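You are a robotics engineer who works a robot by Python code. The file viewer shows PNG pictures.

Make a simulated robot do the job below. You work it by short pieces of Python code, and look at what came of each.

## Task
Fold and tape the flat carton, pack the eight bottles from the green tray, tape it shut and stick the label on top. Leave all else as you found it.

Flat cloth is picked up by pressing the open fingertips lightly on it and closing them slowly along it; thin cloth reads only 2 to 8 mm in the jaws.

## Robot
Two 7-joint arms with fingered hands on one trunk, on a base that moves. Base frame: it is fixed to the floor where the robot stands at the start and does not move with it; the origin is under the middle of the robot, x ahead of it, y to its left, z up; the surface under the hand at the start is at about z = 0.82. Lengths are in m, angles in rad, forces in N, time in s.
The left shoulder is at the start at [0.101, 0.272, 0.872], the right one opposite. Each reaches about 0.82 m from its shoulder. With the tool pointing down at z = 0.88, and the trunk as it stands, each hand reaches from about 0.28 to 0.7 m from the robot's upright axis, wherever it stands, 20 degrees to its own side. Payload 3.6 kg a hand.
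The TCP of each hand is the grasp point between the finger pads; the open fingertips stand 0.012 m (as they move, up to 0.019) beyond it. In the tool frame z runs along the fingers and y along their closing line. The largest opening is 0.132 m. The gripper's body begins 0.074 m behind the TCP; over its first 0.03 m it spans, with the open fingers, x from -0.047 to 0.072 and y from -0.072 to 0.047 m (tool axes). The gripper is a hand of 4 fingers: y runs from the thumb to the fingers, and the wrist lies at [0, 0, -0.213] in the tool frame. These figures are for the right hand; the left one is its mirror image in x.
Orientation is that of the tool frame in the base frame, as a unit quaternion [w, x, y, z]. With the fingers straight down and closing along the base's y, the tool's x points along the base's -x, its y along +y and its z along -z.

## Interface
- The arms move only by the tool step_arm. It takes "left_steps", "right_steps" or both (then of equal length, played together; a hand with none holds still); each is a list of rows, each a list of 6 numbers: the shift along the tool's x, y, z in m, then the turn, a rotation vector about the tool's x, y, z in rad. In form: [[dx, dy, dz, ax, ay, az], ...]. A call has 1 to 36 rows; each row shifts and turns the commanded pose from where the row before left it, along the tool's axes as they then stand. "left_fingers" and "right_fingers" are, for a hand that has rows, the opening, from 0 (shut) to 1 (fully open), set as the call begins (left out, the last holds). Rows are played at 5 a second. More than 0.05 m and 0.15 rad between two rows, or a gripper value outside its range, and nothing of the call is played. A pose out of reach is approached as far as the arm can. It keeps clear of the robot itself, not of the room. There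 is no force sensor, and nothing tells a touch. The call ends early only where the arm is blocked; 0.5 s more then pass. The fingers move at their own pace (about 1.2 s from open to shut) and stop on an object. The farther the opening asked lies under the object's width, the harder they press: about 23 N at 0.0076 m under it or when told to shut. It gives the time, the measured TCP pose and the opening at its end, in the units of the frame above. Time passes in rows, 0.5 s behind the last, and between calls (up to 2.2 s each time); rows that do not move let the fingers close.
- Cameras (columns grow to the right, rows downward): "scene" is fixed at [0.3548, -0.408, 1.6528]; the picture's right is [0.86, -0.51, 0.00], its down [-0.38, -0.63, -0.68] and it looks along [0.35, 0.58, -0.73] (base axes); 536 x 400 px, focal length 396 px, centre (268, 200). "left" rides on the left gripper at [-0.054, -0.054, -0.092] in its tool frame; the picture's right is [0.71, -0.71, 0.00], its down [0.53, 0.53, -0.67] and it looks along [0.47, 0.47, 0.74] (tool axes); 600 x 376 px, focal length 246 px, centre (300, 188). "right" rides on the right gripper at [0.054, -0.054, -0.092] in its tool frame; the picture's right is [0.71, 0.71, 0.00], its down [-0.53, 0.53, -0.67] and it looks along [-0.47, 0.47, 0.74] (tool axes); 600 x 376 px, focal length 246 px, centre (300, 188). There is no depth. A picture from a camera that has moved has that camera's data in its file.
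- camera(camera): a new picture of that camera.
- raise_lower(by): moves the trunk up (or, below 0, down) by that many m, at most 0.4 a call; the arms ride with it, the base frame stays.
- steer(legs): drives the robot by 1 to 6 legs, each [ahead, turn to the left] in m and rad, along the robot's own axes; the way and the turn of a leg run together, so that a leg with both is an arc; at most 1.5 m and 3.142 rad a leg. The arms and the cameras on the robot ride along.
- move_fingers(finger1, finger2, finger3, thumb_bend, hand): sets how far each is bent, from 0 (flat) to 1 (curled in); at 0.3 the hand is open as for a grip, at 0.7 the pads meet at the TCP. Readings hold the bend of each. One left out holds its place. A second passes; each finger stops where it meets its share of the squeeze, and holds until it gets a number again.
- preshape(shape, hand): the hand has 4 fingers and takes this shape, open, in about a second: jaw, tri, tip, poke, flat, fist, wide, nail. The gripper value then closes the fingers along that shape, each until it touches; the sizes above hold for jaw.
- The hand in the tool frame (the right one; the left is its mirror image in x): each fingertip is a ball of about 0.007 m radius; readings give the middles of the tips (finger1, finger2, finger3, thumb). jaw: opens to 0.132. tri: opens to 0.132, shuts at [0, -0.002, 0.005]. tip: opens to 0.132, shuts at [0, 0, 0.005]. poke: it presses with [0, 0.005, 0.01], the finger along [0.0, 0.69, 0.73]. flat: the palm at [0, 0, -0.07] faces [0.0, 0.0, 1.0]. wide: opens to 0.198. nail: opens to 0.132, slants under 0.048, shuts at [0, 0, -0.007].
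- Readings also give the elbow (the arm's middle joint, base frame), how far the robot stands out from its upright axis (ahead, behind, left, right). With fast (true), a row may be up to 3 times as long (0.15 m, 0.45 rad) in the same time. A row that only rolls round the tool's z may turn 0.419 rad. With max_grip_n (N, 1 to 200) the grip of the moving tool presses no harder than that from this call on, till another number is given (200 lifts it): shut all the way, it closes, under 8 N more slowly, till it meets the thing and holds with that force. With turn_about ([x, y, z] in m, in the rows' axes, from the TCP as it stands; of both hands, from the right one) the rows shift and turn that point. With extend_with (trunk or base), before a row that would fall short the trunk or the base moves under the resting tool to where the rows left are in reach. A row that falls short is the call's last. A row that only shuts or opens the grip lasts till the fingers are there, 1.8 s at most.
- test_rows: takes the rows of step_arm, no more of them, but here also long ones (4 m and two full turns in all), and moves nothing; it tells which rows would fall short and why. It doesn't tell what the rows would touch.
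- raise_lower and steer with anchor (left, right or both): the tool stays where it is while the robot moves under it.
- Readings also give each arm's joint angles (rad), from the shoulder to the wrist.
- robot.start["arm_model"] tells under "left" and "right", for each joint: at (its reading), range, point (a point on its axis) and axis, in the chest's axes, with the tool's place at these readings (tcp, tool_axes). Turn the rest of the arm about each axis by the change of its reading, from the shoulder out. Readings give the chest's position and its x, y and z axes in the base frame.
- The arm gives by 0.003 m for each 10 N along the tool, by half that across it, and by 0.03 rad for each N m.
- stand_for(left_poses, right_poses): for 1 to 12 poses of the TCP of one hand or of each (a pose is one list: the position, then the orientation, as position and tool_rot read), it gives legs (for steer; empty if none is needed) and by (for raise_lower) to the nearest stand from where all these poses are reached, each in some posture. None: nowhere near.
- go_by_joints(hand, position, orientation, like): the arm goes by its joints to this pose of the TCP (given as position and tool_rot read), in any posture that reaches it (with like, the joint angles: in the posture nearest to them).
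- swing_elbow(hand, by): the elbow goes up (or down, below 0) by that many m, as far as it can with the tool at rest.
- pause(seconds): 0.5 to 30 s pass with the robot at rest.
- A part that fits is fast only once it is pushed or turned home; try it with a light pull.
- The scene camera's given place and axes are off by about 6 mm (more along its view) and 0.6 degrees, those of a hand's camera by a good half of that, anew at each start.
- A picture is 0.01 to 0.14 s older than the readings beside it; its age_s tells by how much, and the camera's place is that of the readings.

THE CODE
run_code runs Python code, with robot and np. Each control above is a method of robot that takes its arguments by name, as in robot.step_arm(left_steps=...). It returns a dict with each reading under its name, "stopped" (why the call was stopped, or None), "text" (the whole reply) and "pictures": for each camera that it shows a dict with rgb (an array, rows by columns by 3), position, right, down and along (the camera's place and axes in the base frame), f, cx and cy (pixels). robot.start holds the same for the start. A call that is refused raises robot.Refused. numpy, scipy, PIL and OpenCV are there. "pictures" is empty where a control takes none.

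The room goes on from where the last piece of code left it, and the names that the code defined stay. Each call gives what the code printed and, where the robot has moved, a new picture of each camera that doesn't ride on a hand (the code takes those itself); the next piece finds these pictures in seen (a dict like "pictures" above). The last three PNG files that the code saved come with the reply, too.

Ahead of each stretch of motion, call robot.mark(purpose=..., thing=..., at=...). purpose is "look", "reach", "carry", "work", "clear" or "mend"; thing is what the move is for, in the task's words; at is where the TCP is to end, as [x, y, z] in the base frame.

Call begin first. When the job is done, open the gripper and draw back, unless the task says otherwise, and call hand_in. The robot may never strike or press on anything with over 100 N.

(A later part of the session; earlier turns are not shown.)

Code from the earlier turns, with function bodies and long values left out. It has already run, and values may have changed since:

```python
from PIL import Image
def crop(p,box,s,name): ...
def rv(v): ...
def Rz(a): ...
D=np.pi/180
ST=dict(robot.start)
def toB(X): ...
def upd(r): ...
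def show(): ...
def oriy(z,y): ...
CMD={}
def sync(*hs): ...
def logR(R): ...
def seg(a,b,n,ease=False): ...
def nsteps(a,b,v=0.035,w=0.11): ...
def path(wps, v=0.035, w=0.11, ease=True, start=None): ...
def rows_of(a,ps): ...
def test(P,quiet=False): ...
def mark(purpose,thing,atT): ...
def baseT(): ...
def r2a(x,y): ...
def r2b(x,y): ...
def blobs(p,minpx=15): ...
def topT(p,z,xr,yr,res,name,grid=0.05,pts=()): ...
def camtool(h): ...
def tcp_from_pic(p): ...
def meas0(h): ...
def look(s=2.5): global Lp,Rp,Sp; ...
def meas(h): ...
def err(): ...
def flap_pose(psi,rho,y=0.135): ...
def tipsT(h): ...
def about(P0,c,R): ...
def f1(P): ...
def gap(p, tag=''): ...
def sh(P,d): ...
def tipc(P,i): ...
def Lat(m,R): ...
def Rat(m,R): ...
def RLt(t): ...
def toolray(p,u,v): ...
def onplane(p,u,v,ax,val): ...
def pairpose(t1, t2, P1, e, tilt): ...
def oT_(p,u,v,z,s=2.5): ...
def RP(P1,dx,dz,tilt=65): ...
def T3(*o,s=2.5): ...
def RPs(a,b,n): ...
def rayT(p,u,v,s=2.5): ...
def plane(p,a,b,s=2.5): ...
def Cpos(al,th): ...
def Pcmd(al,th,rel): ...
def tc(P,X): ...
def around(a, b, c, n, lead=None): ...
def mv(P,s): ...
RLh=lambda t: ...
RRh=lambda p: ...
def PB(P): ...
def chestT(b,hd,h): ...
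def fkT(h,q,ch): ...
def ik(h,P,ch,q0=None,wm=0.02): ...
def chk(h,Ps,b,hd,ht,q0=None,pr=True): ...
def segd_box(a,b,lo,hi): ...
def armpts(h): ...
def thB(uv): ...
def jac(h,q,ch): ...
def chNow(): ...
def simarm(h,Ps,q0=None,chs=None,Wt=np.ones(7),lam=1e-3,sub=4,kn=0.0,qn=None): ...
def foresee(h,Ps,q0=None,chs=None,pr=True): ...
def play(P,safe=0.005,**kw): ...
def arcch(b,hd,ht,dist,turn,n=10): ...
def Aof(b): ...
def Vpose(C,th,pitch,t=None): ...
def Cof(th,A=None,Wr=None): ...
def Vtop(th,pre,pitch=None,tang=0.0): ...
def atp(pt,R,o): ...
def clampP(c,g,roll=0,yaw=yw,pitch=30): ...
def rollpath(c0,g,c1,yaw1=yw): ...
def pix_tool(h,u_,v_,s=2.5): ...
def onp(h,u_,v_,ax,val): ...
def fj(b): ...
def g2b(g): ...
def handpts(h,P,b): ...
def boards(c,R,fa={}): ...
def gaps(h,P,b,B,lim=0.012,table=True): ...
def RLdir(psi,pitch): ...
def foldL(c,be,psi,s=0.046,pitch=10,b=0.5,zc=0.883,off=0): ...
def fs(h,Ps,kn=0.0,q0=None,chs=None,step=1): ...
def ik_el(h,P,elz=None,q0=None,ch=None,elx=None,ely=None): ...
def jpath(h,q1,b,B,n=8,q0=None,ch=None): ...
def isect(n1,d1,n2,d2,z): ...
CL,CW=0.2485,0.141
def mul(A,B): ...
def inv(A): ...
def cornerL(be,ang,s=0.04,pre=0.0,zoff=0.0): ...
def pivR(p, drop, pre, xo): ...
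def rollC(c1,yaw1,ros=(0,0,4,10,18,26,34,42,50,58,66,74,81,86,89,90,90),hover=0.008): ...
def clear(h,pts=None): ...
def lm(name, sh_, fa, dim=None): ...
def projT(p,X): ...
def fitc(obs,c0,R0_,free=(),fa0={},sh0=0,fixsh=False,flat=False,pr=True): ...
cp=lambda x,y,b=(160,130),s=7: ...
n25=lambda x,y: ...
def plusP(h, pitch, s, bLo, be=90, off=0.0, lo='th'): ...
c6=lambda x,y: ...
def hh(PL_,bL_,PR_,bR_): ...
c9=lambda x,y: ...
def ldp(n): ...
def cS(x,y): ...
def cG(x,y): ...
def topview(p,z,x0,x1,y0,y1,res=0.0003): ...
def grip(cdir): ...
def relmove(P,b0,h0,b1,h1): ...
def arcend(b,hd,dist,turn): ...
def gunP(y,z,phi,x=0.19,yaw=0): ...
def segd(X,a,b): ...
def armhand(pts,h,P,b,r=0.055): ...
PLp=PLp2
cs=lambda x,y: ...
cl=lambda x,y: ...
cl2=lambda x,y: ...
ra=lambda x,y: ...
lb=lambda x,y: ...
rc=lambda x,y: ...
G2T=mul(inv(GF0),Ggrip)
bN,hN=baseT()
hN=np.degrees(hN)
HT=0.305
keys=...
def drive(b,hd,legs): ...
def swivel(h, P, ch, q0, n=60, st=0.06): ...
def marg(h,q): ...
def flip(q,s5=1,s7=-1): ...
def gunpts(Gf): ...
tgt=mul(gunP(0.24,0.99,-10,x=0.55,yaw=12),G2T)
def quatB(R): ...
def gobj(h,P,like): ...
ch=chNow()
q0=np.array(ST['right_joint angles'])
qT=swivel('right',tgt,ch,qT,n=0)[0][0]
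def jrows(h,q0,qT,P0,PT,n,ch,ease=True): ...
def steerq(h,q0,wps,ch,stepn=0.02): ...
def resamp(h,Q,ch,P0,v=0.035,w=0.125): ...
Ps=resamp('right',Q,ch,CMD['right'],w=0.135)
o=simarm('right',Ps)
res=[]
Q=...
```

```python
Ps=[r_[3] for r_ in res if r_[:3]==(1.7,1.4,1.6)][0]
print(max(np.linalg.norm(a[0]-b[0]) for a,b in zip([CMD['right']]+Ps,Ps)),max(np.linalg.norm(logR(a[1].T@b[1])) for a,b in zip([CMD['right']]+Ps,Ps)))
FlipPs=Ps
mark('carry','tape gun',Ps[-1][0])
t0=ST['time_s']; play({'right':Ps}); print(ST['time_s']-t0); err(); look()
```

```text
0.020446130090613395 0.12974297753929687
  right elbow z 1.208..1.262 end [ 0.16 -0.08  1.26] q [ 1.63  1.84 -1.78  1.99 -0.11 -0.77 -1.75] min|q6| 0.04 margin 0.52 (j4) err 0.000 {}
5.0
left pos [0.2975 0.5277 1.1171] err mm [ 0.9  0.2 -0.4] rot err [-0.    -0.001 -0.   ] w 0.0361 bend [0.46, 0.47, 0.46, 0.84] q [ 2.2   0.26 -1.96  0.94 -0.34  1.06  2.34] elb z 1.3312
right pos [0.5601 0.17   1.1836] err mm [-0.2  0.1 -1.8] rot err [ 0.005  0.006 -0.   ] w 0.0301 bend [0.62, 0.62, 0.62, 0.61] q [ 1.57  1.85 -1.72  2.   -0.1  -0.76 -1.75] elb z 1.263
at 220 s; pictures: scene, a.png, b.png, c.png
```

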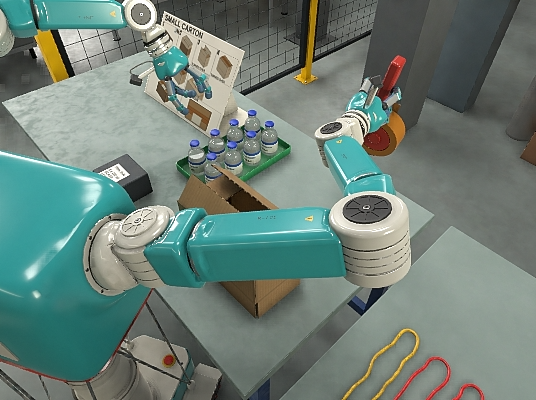

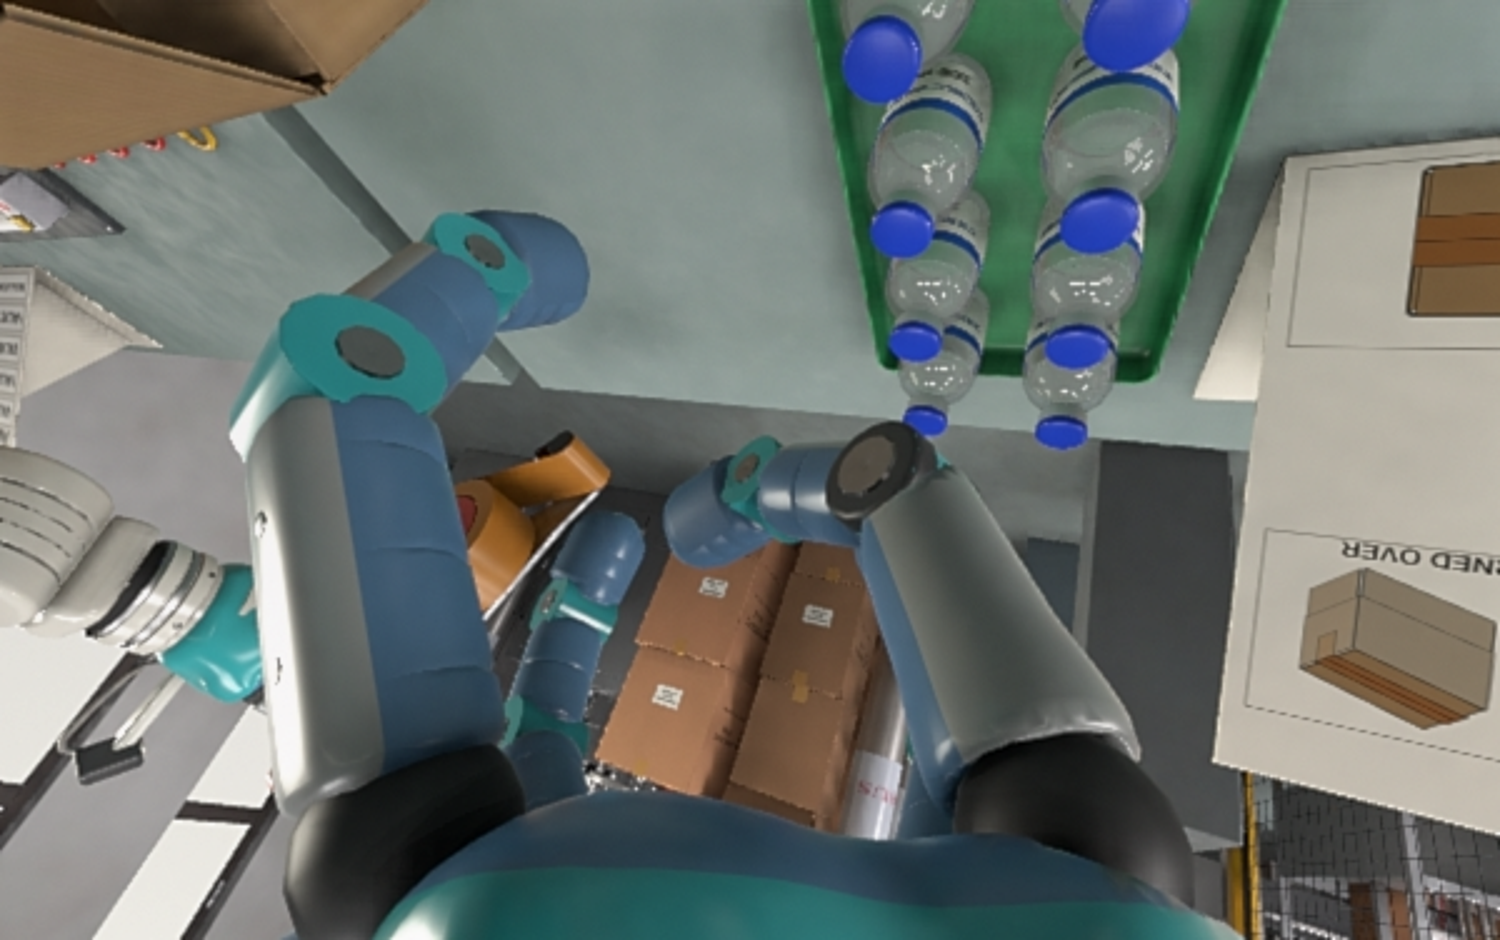

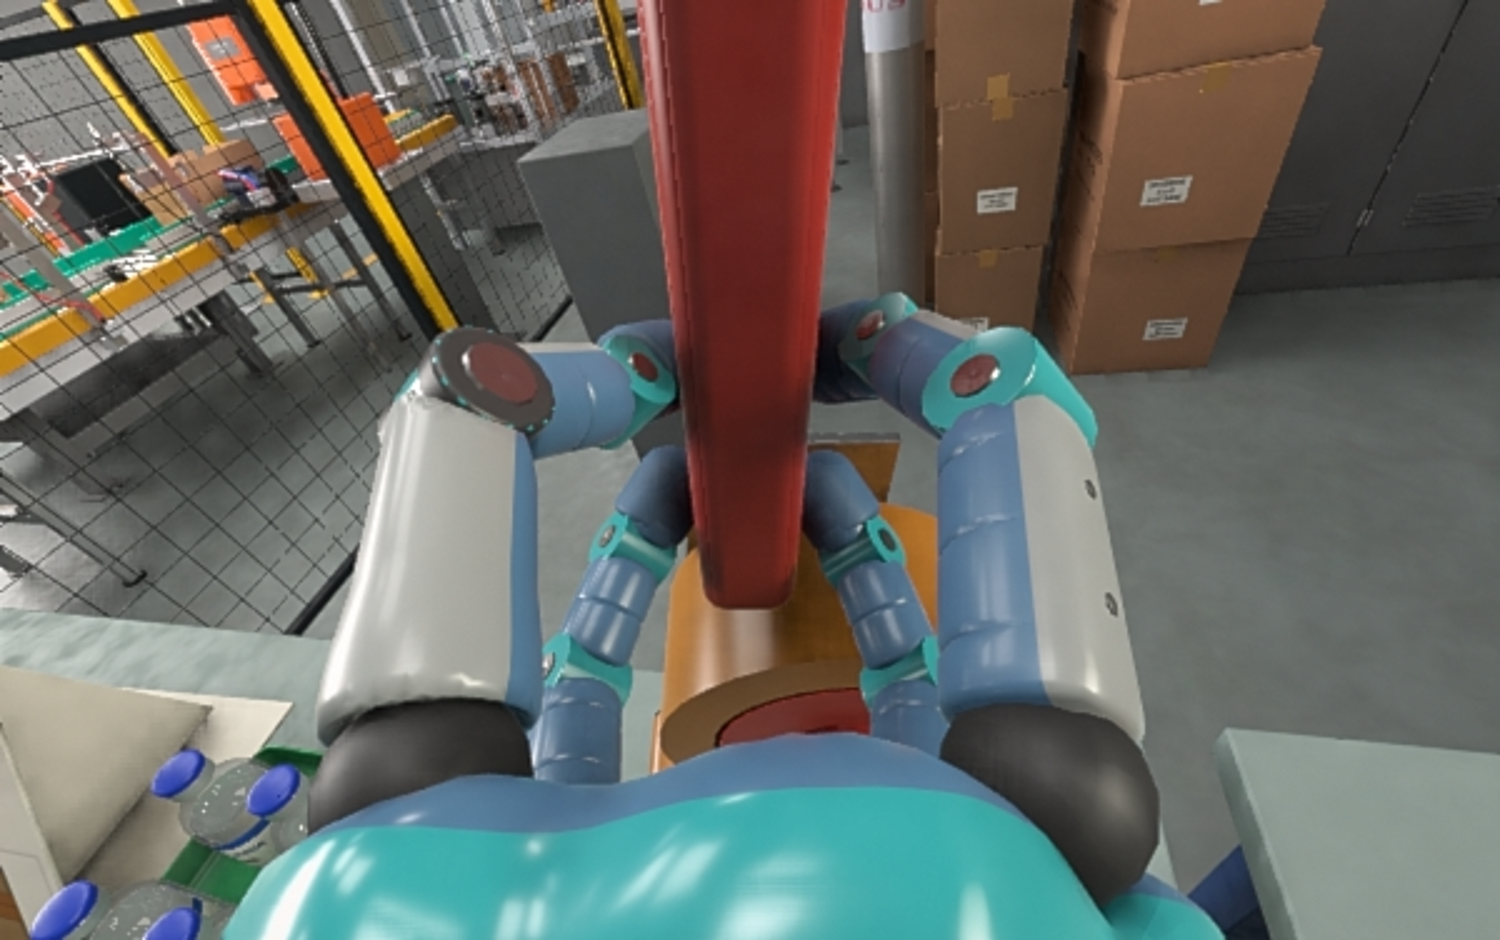

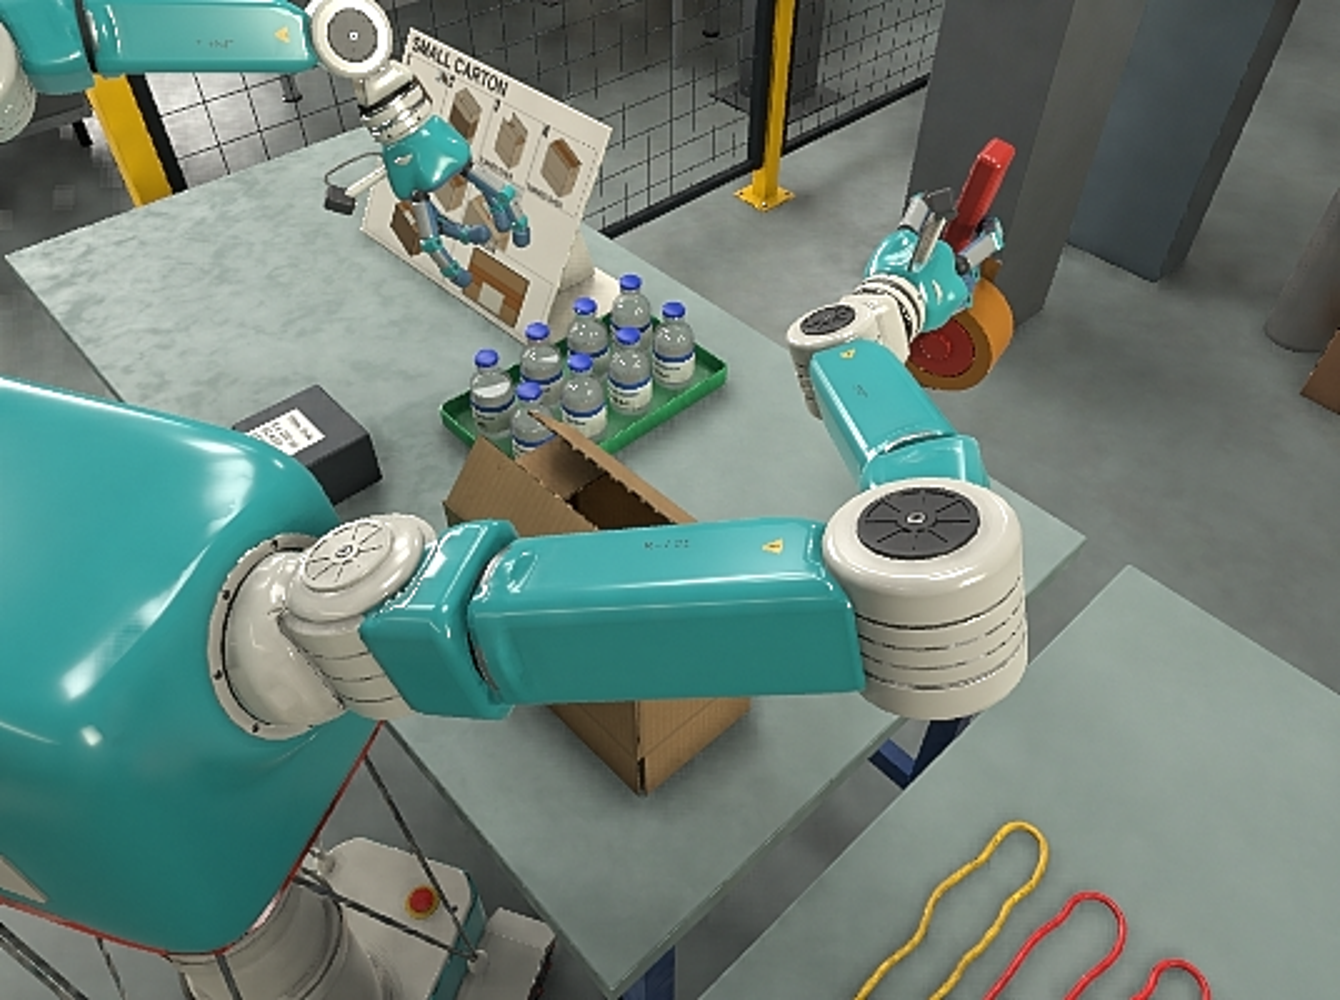

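```python
bE,hE=np.array([-0.344,0.366]),-3.0
carE=relmove(CMD['right'],bN,hN,bE,hE); print(carE[0],relmove(CMD['left'],bN,hN,bE,hE)[0])
Ps=path({'right':[mul(gunP(*k,x=0.195),G2T) for k in keys]},v=0.03,start={'right':carE})['right']
o=fs('right',Ps,chs=[chestT(bE,hE,HT)],step=4)
mark('carry','tape gun',carE[0])
r=upd(robot.steer(legs=[[-0.145,-33*D]])); print(r['stopped'], r['text'][-60:])
sync(); show(); look()
```

```text
[ 0.1815 -0.2206  1.1853] [0.1542 0.2229 1.1175]
0 [ 0.182 -0.202  1.186] q [ 1.58  1.85 -1.71  2.03 -0.1  -0.77 -1.77] elb [-0.29 -0.21  1.26] wr [ 0.03 -0.15  1.19] {} 
4 [ 0.189 -0.076  1.187] q [ 1.62  1.76 -1.67  2.21 -0.1  -0.81 -1.79] elb [-0.26 -0.21  1.26] wr [ 0.03 -0.06  1.19] {} 
8 [0.191 0.019 1.183] q [ 1.66  1.57 -1.65  2.31 -0.05 -1.   -1.83] elb [-0.2  -0.19  1.26] wr [0.03 0.02 1.18] {} 
12 [0.191 0.052 1.238] q [ 1.83  1.52 -1.62  2.3   0.19 -1.05 -2.04] elb [-0.19 -0.18  1.29] wr [0.03 0.05 1.24] {} 
16 [0.191 0.164 1.244] q [ 1.95  1.16 -1.61  2.27  0.29 -1.38 -2.13] elb [-0.11 -0.1   1.31] wr [0.03 0.16 1.24] {} 
20 [0.191 0.259 1.244] q [ 2.02  0.83 -1.6   2.13  0.38 -1.55 -2.18] elb [-0.06 -0.02  1.33] wr [0.03 0.26 1.24] {} 
24 [0.191 0.37  1.244] q [ 2.1   0.49 -1.58  1.85  0.47 -1.61 -2.27] elb [-0.04  0.09  1.33] wr [0.03 0.37 1.24] {} 
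28 [0.191 0.452 1.213] q [ 2.17  0.2  -1.66  1.57  0.55 -1.57 -2.54] elb [-0.05  0.18  1.32] wr [0.03 0.45 1.21] {} 
32 [0.191 0.505 1.112] q [ 2.1  -0.1  -1.82  1.31  0.54 -1.54 -2.7 ] elb [-0.06  0.26  1.26] wr [0.03 0.51 1.11] {} 
36 [0.191 0.47  1.128] q [ 2.07  0.04 -1.78  1.49  0.48 -1.6  -2.49] elb [-0.04  0.22  1.27] wr [0.03 0.47 1.13] {} 
38 [0.191 0.443 1.147] q [ 2.06  0.15 -1.74  1.61  0.45 -1.63 -2.35] elb [-0.03  0.19  1.28] wr [0.03 0.44 1.15] {} 
None 0.0282], [-0.1537, 0.9881, 0.0003], [0.0279, 0.004, 0.9996]]
left T [0.1622 0.2181 1.116 ] z [-0.0115 -0.45   -0.8929] x [ 0.9991 -0.0411  0.0079] q [ 2.2   0.26 -1.96  0.93 -0.34  1.06  2.34] w 0.0358 elbow [-0.027   0.5317  1.3311]
right T [ 0.1894 -0.2249  1.1838] z [ 0.9331 -0.3597  0.0017] x [-0.2961 -0.7653  0.5715] q [ 1.56  1.85 -1.71  2.   -0.11 -0.77 -1.76] w 0.0301 elbow [-0.2836 -0.2184  1.2621]
stopped None t 222.7 base [-0.3378  0.3619  0.    ] -2.7764499549853228 chest [-0.3316  0.3619  1.1547] [ 0.988  0.154 -0.028] [0.577, 0.259, 0.347, 0.647] [-0.432, 0.244]
at 223 s; pictures: scene, a.png, b.png, c.png
```

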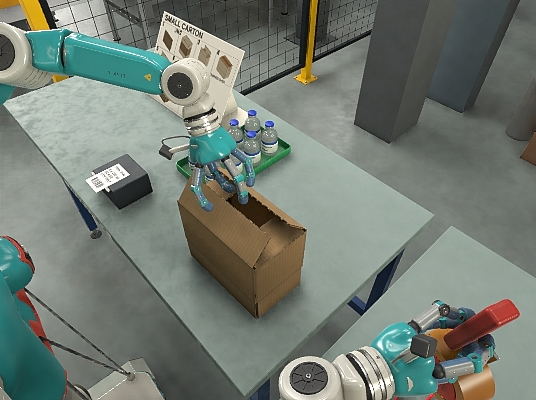

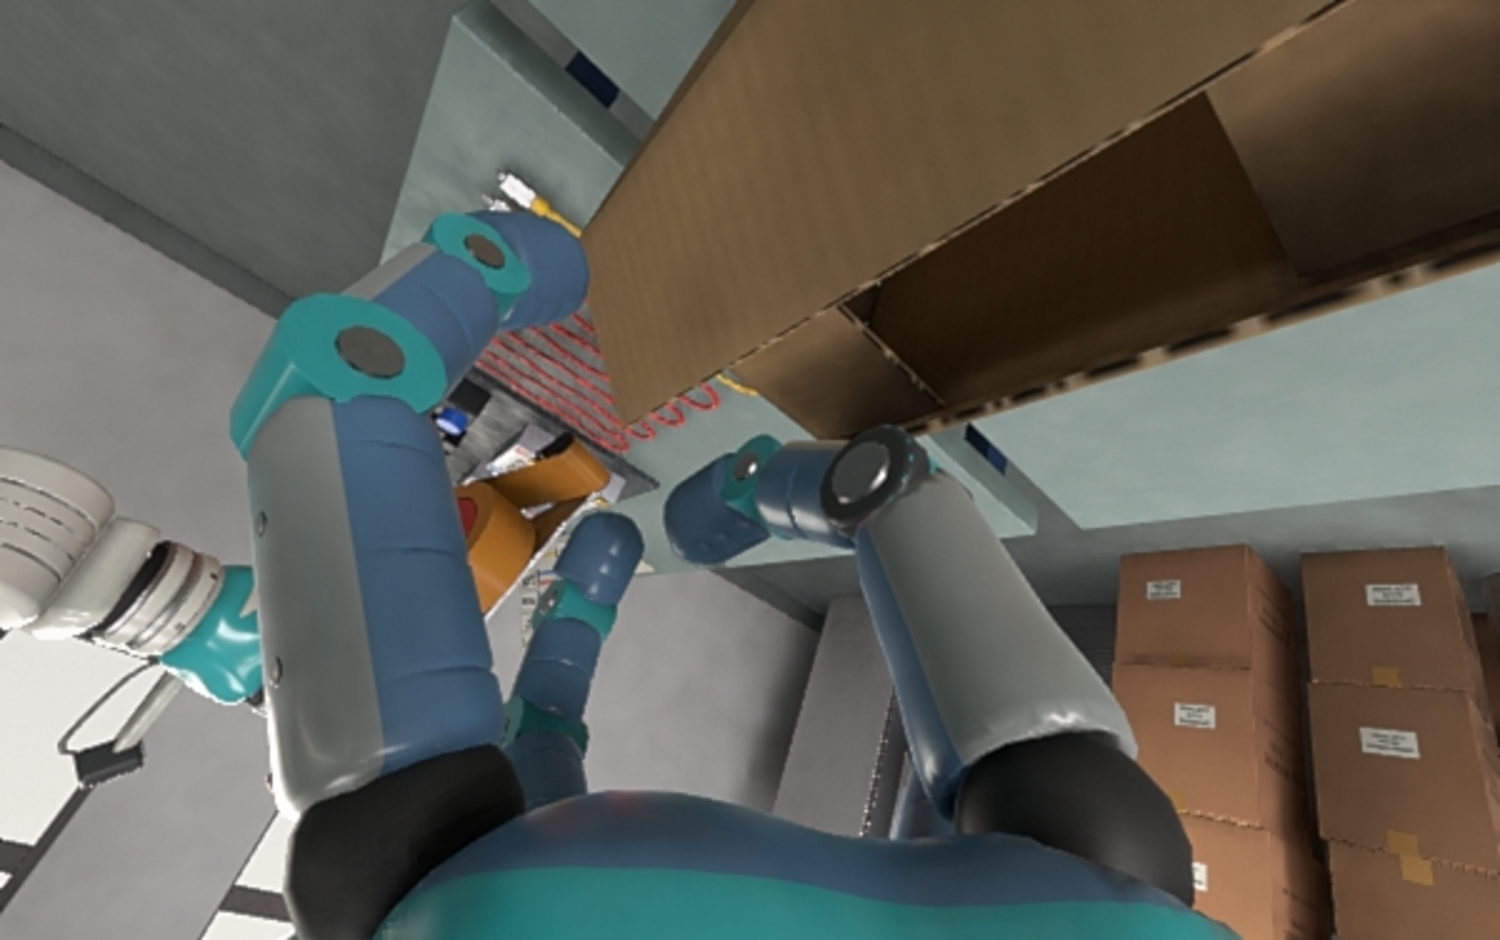

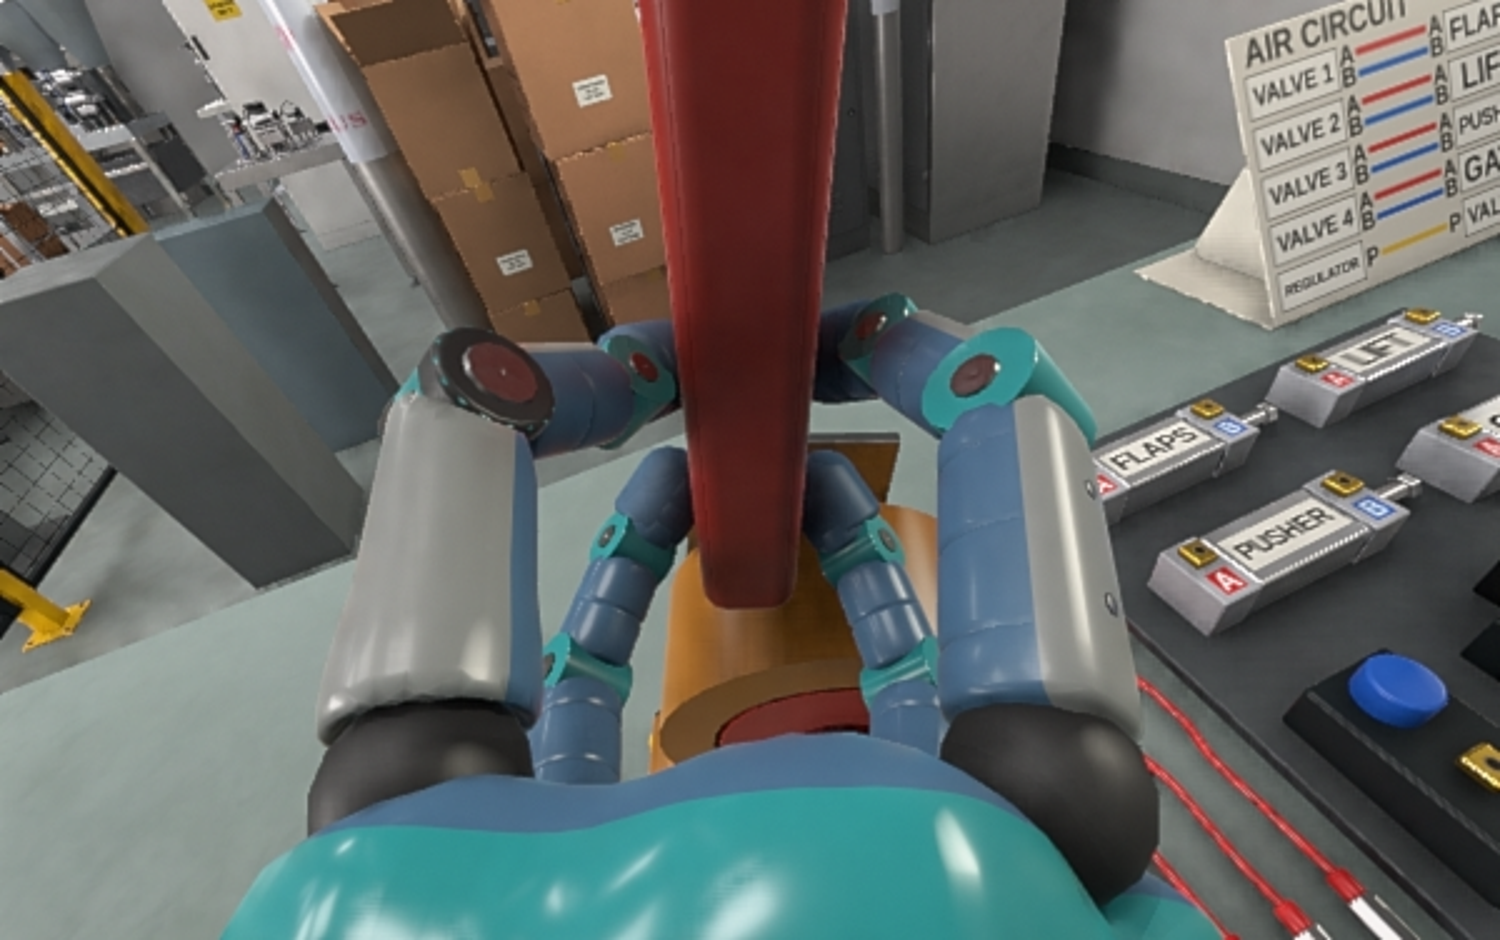

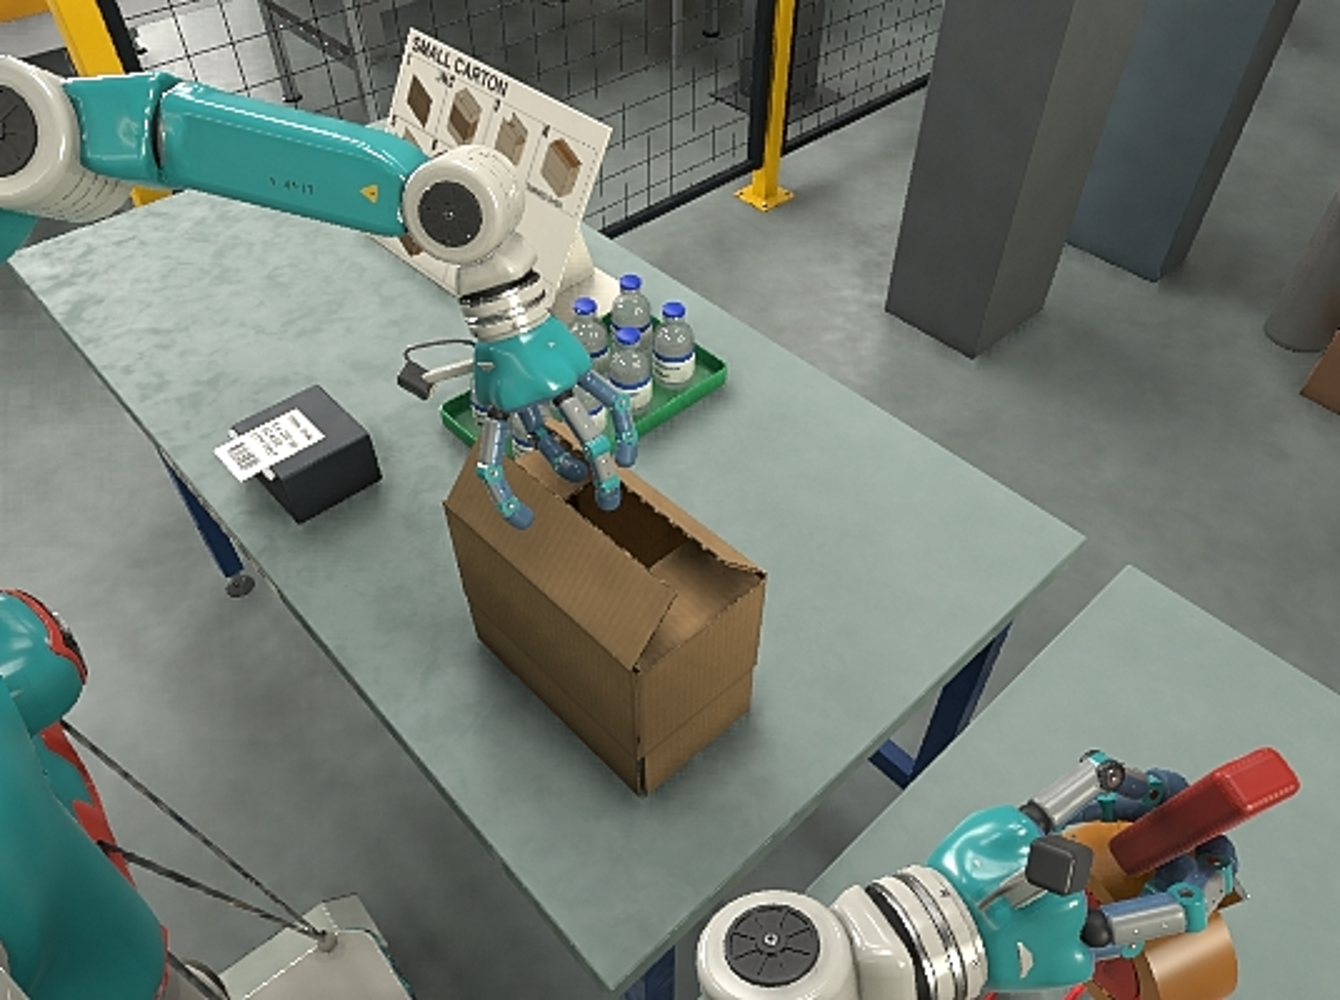

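```python
from PIL import ImageDraw
def gunlines():
    Ls=[]; t=np.linspace(0,2*np.pi,40)
    for zz in (-0.026,0.026): Ls.append(np.stack([0.012*np.cos(t),0.012*np.sin(t),zz+0*t],1))
    for zz in (-0.0255,0.0235): Ls.append(np.stack([0.105+0.0535*np.cos(t),0.0617+0.0535*np.sin(t),zz+0*t],1))
    Ls.append(np.stack([0.105+0.0365*np.cos(t),0.0617+0.0365*np.sin(t),-0.0255+0*t],1))
    Ls.append(np.array([[0.0096,0.026,-0.025],[0.0096,0.026,0.025],[0.0195,0.0158,0.025],[0.0195,0.0158,-0.025],[0.0096,0.026,-0.025]]))
    for zz in (-0.014,0.014): Ls.append(np.array([[0.163,0.0267,zz],[0.29,0.0267,zz],[0.29,0.0467,zz],[0.163,0.0467,zz],[0.163,0.0267,zz]]))
    Ls.append(np.array([[0.01,-0.002,0.0265],[0.178,0.022,0.0265],[0.178,0.077,0.0265],[0.15,0.075,0.0265]]))
    return Ls
def overlay(p,lines,box,s,name,col=(0,255,255)):
    im=Image.fromarray(p['rgb']).crop(box); im=im.resize((int(im.width*s),int(im.height*s)),Image.BICUBIC); d=ImageDraw.Draw(im)
    for L in lines:
        if min((toB(X)-np.array(p['position']))@np.array(p['along']) for X in L)<0.01: continue
        uv=[tuple((projT(p,X)-box[:2])*s) for X in L]; d.line(uv,fill=col,width=1)
    im.save(name)
def gunW(Gf): return [Gf[0]+L@Gf[1].T for L in gunlines()]
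def droop(al,be=0,ga=0,d=(0,0,0)):
    # gun pose in tool frame: rotation about the grip centre (gun axes): al about b, be about a, ga about z
    c=np.array([0.207,0.0355,0.0]); Rr=rv(np.array([be,al,ga])*D); return mul(inv(G2T),(c+np.array(d)-Rr@c,Rr))
T2G=droop(4.5)
Gf=mul(meas('right'),T2G); print(Gf[0])
overlay(Lp,gunW(Gf),(170,160,260,260),10,'a.png'); overlay(Rp,gunW(Gf),(240,0,400,320),4,'b.png'); overlay(Sp,gunW(Gf),(410,285,536,400),9,'c.png')
```

```text
[ 0.2339 -0.1662  0.9866]
at 223 s; pictures: a.png, b.png, c.png
```

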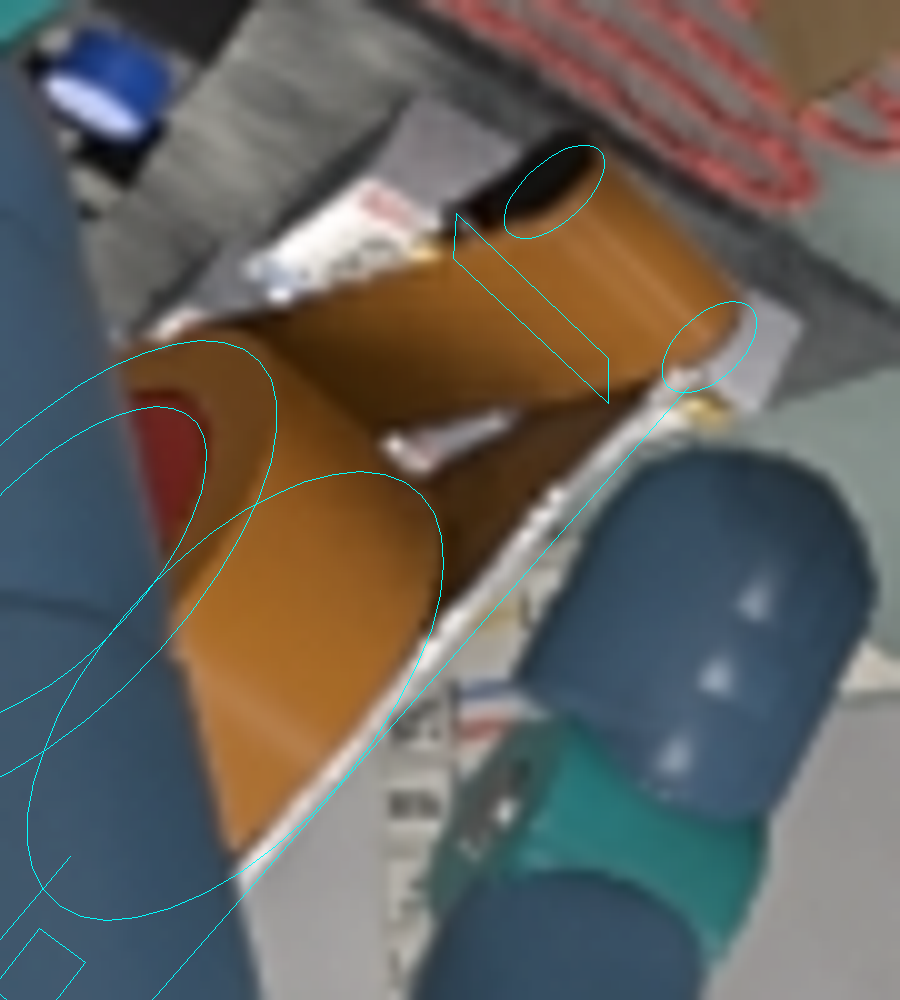

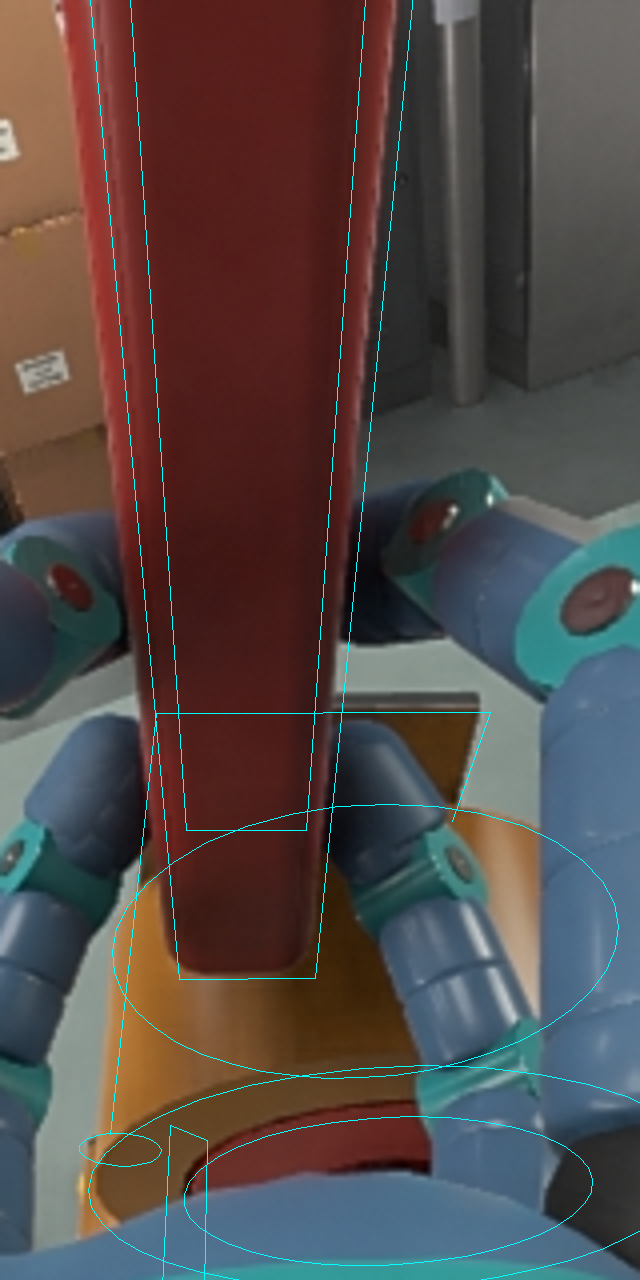

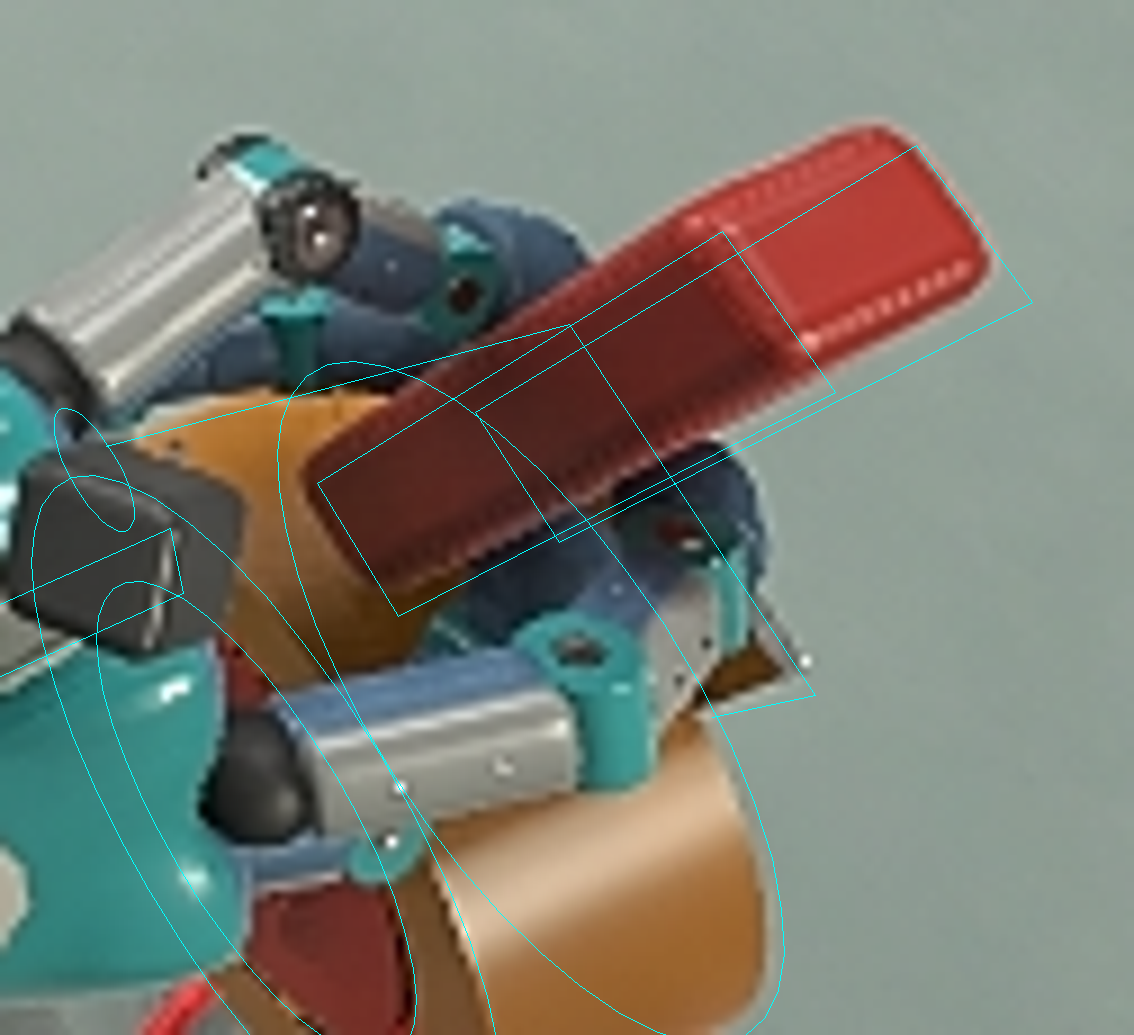

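```python
T2G=droop(4.0,d=(0,-0.0015,0)); G2T2=inv(T2G)
for a,b in [((640,668),(637,668)),((772,576),(765,574)),((451,498),(445,503))]:
    print(oT_(Sp,*a,1.021),oT_(Sp,*b,1.021))
print(T3((Lp,627,425),(Sp,677,592)), T3((Lp,583,235),(Sp,635,665)))
crop(Sp,(170,160,320,325),8,'a.png')
```

```text
[0.1296 0.1074 1.021 ] [0.1279 0.109  1.021 ]
[0.2672 0.1011 1.021 ] [0.2645 0.1064 1.021 ]
[0.1244 0.3497 1.021 ] [0.1172 0.3483 1.021 ]
(array([0.1694, 0.1114, 1.0735]), [[0.8, 1.4], [-0.5, 0.6]]) (array([0.1249, 0.1125, 1.0201]), [[2.5, 3.9], [-1.7, 1.2]])
at 223 s; pictures: a.png
```

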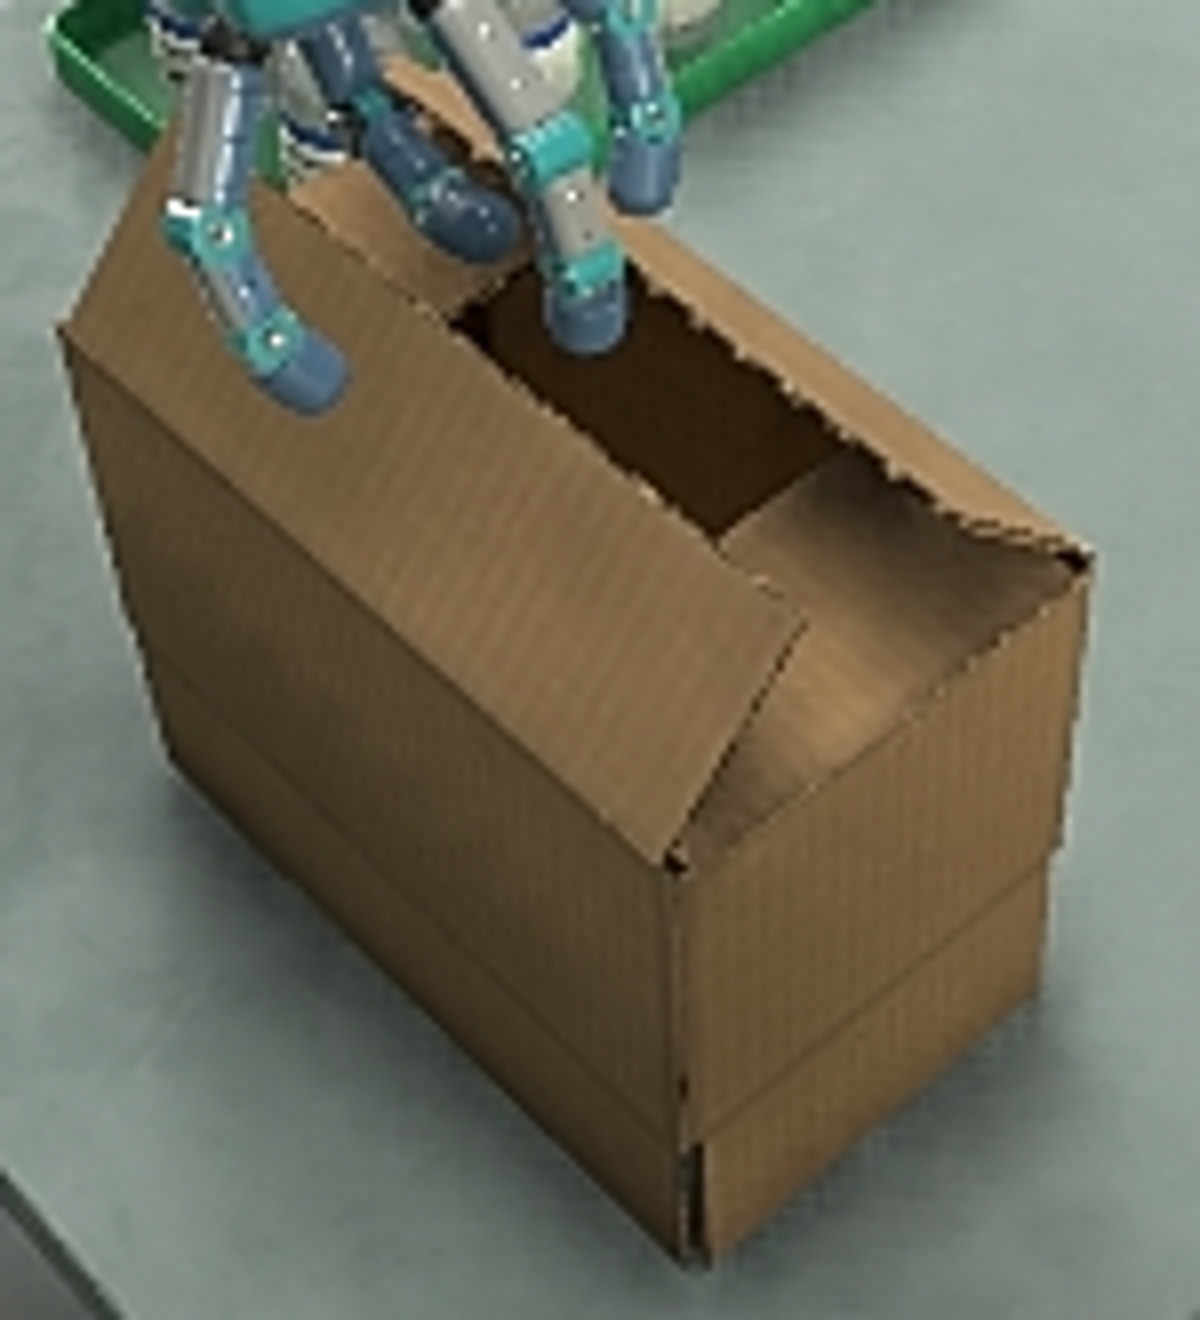

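```python
cU=np.array([0.191,0.227,0.955]); yawC=1.5; RU=Rz(yawC*D)@np.array([[0,-1,0],[1,0,0],[0,0,1.]]); CU=(cU,RU)
ZT=0.068  # top surface in carton frame
def gunC(X,Zc,phi,Y=0):
    # roller centre at carton (X,Y,Zc); returns tool pose
    a=np.array([np.sin(phi*D),0,np.cos(phi*D)]); b=np.array([-np.cos(phi*D),0,np.sin(phi*D)])
    return mul(mul(CU,(np.array([X,Y,Zc]),np.stack([a,b,np.cross(a,b)],1))),G2T2)
def rollerC(): 
    Gf=mul(inv(CU),mul(meas('right'),T2G)); return np.round(Gf[0],4),round(float(np.degrees(np.arctan2(Gf[1][0,0],Gf[1][2,0]))),1),np.round(Gf[1][:,2],3)
PL1=(np.array([0.1895,0.279,1.095]),PLp[1]); PL2=(np.array([0.1895,0.283,1.027]),PLp[1])
PR2=gunC(-CL/2-0.012-0.02,ZT-0.058,-10)
Pl=seg(CMD['left'],PL1,5,True)+seg(PL1,PL2,9,True); Pr=seg(CMD['right'],PR2,14,True)
mark('work','long flaps of the carton',PL2[0])
upd(robot.move_fingers(hand='left',finger1=0.53,finger3=0.53))
play({'left':Pl,'right':Pr}); err(); print(np.round((tipsT('left')-cU)@RU,4),rollerC()); look()
```

```text
left elbow z 1.305..1.333 end [0.   0.58 1.31] q [ 2.06  0.39 -2.03  1.14 -0.42  0.85  2.3 ] min|q6| 0.85 margin 0.53 (j3) err 0.000 {}
  right elbow z 1.254..1.260 end [-0.22 -0.21  1.25] q [ 1.53  1.63 -1.57  2.29 -0.03 -0.86 -1.87] min|q6| 0.77 margin 0.23 (j4) err 0.000 {}
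left pos [0.1887 0.2812 1.0367] err mm [-0.8 -1.8  9.7] rot err [-0.01  -0.004  0.   ] w 0.02 bend [0.56, 0.47, 0.57, 0.85] q [ 2.08  0.39 -2.04  1.14 -0.4   0.86  2.3 ] elb z 1.3115
right pos [ 0.1922 -0.0021  1.1647] err mm [-0.6 -0.7  1.6] rot err [-0.    -0.005 -0.004] w 0.0298 bend [0.62, 0.62, 0.62, 0.61] q [ 1.61  1.63 -1.66  2.3  -0.05 -0.88 -1.84] elb z 1.2604
[[ 0.0535  0.0307  0.0779]
 [ 0.0115  0.0007  0.0975]
 [ 0.052  -0.0284  0.0775]
 [ 0.0489  0.0007  0.095 ]] (array([-0.157 , -0.0006,  0.0116]), -10.0, array([-0.004, -1.   ,  0.005]))
at 228 s; pictures: scene, a.png, b.png, c.png
```

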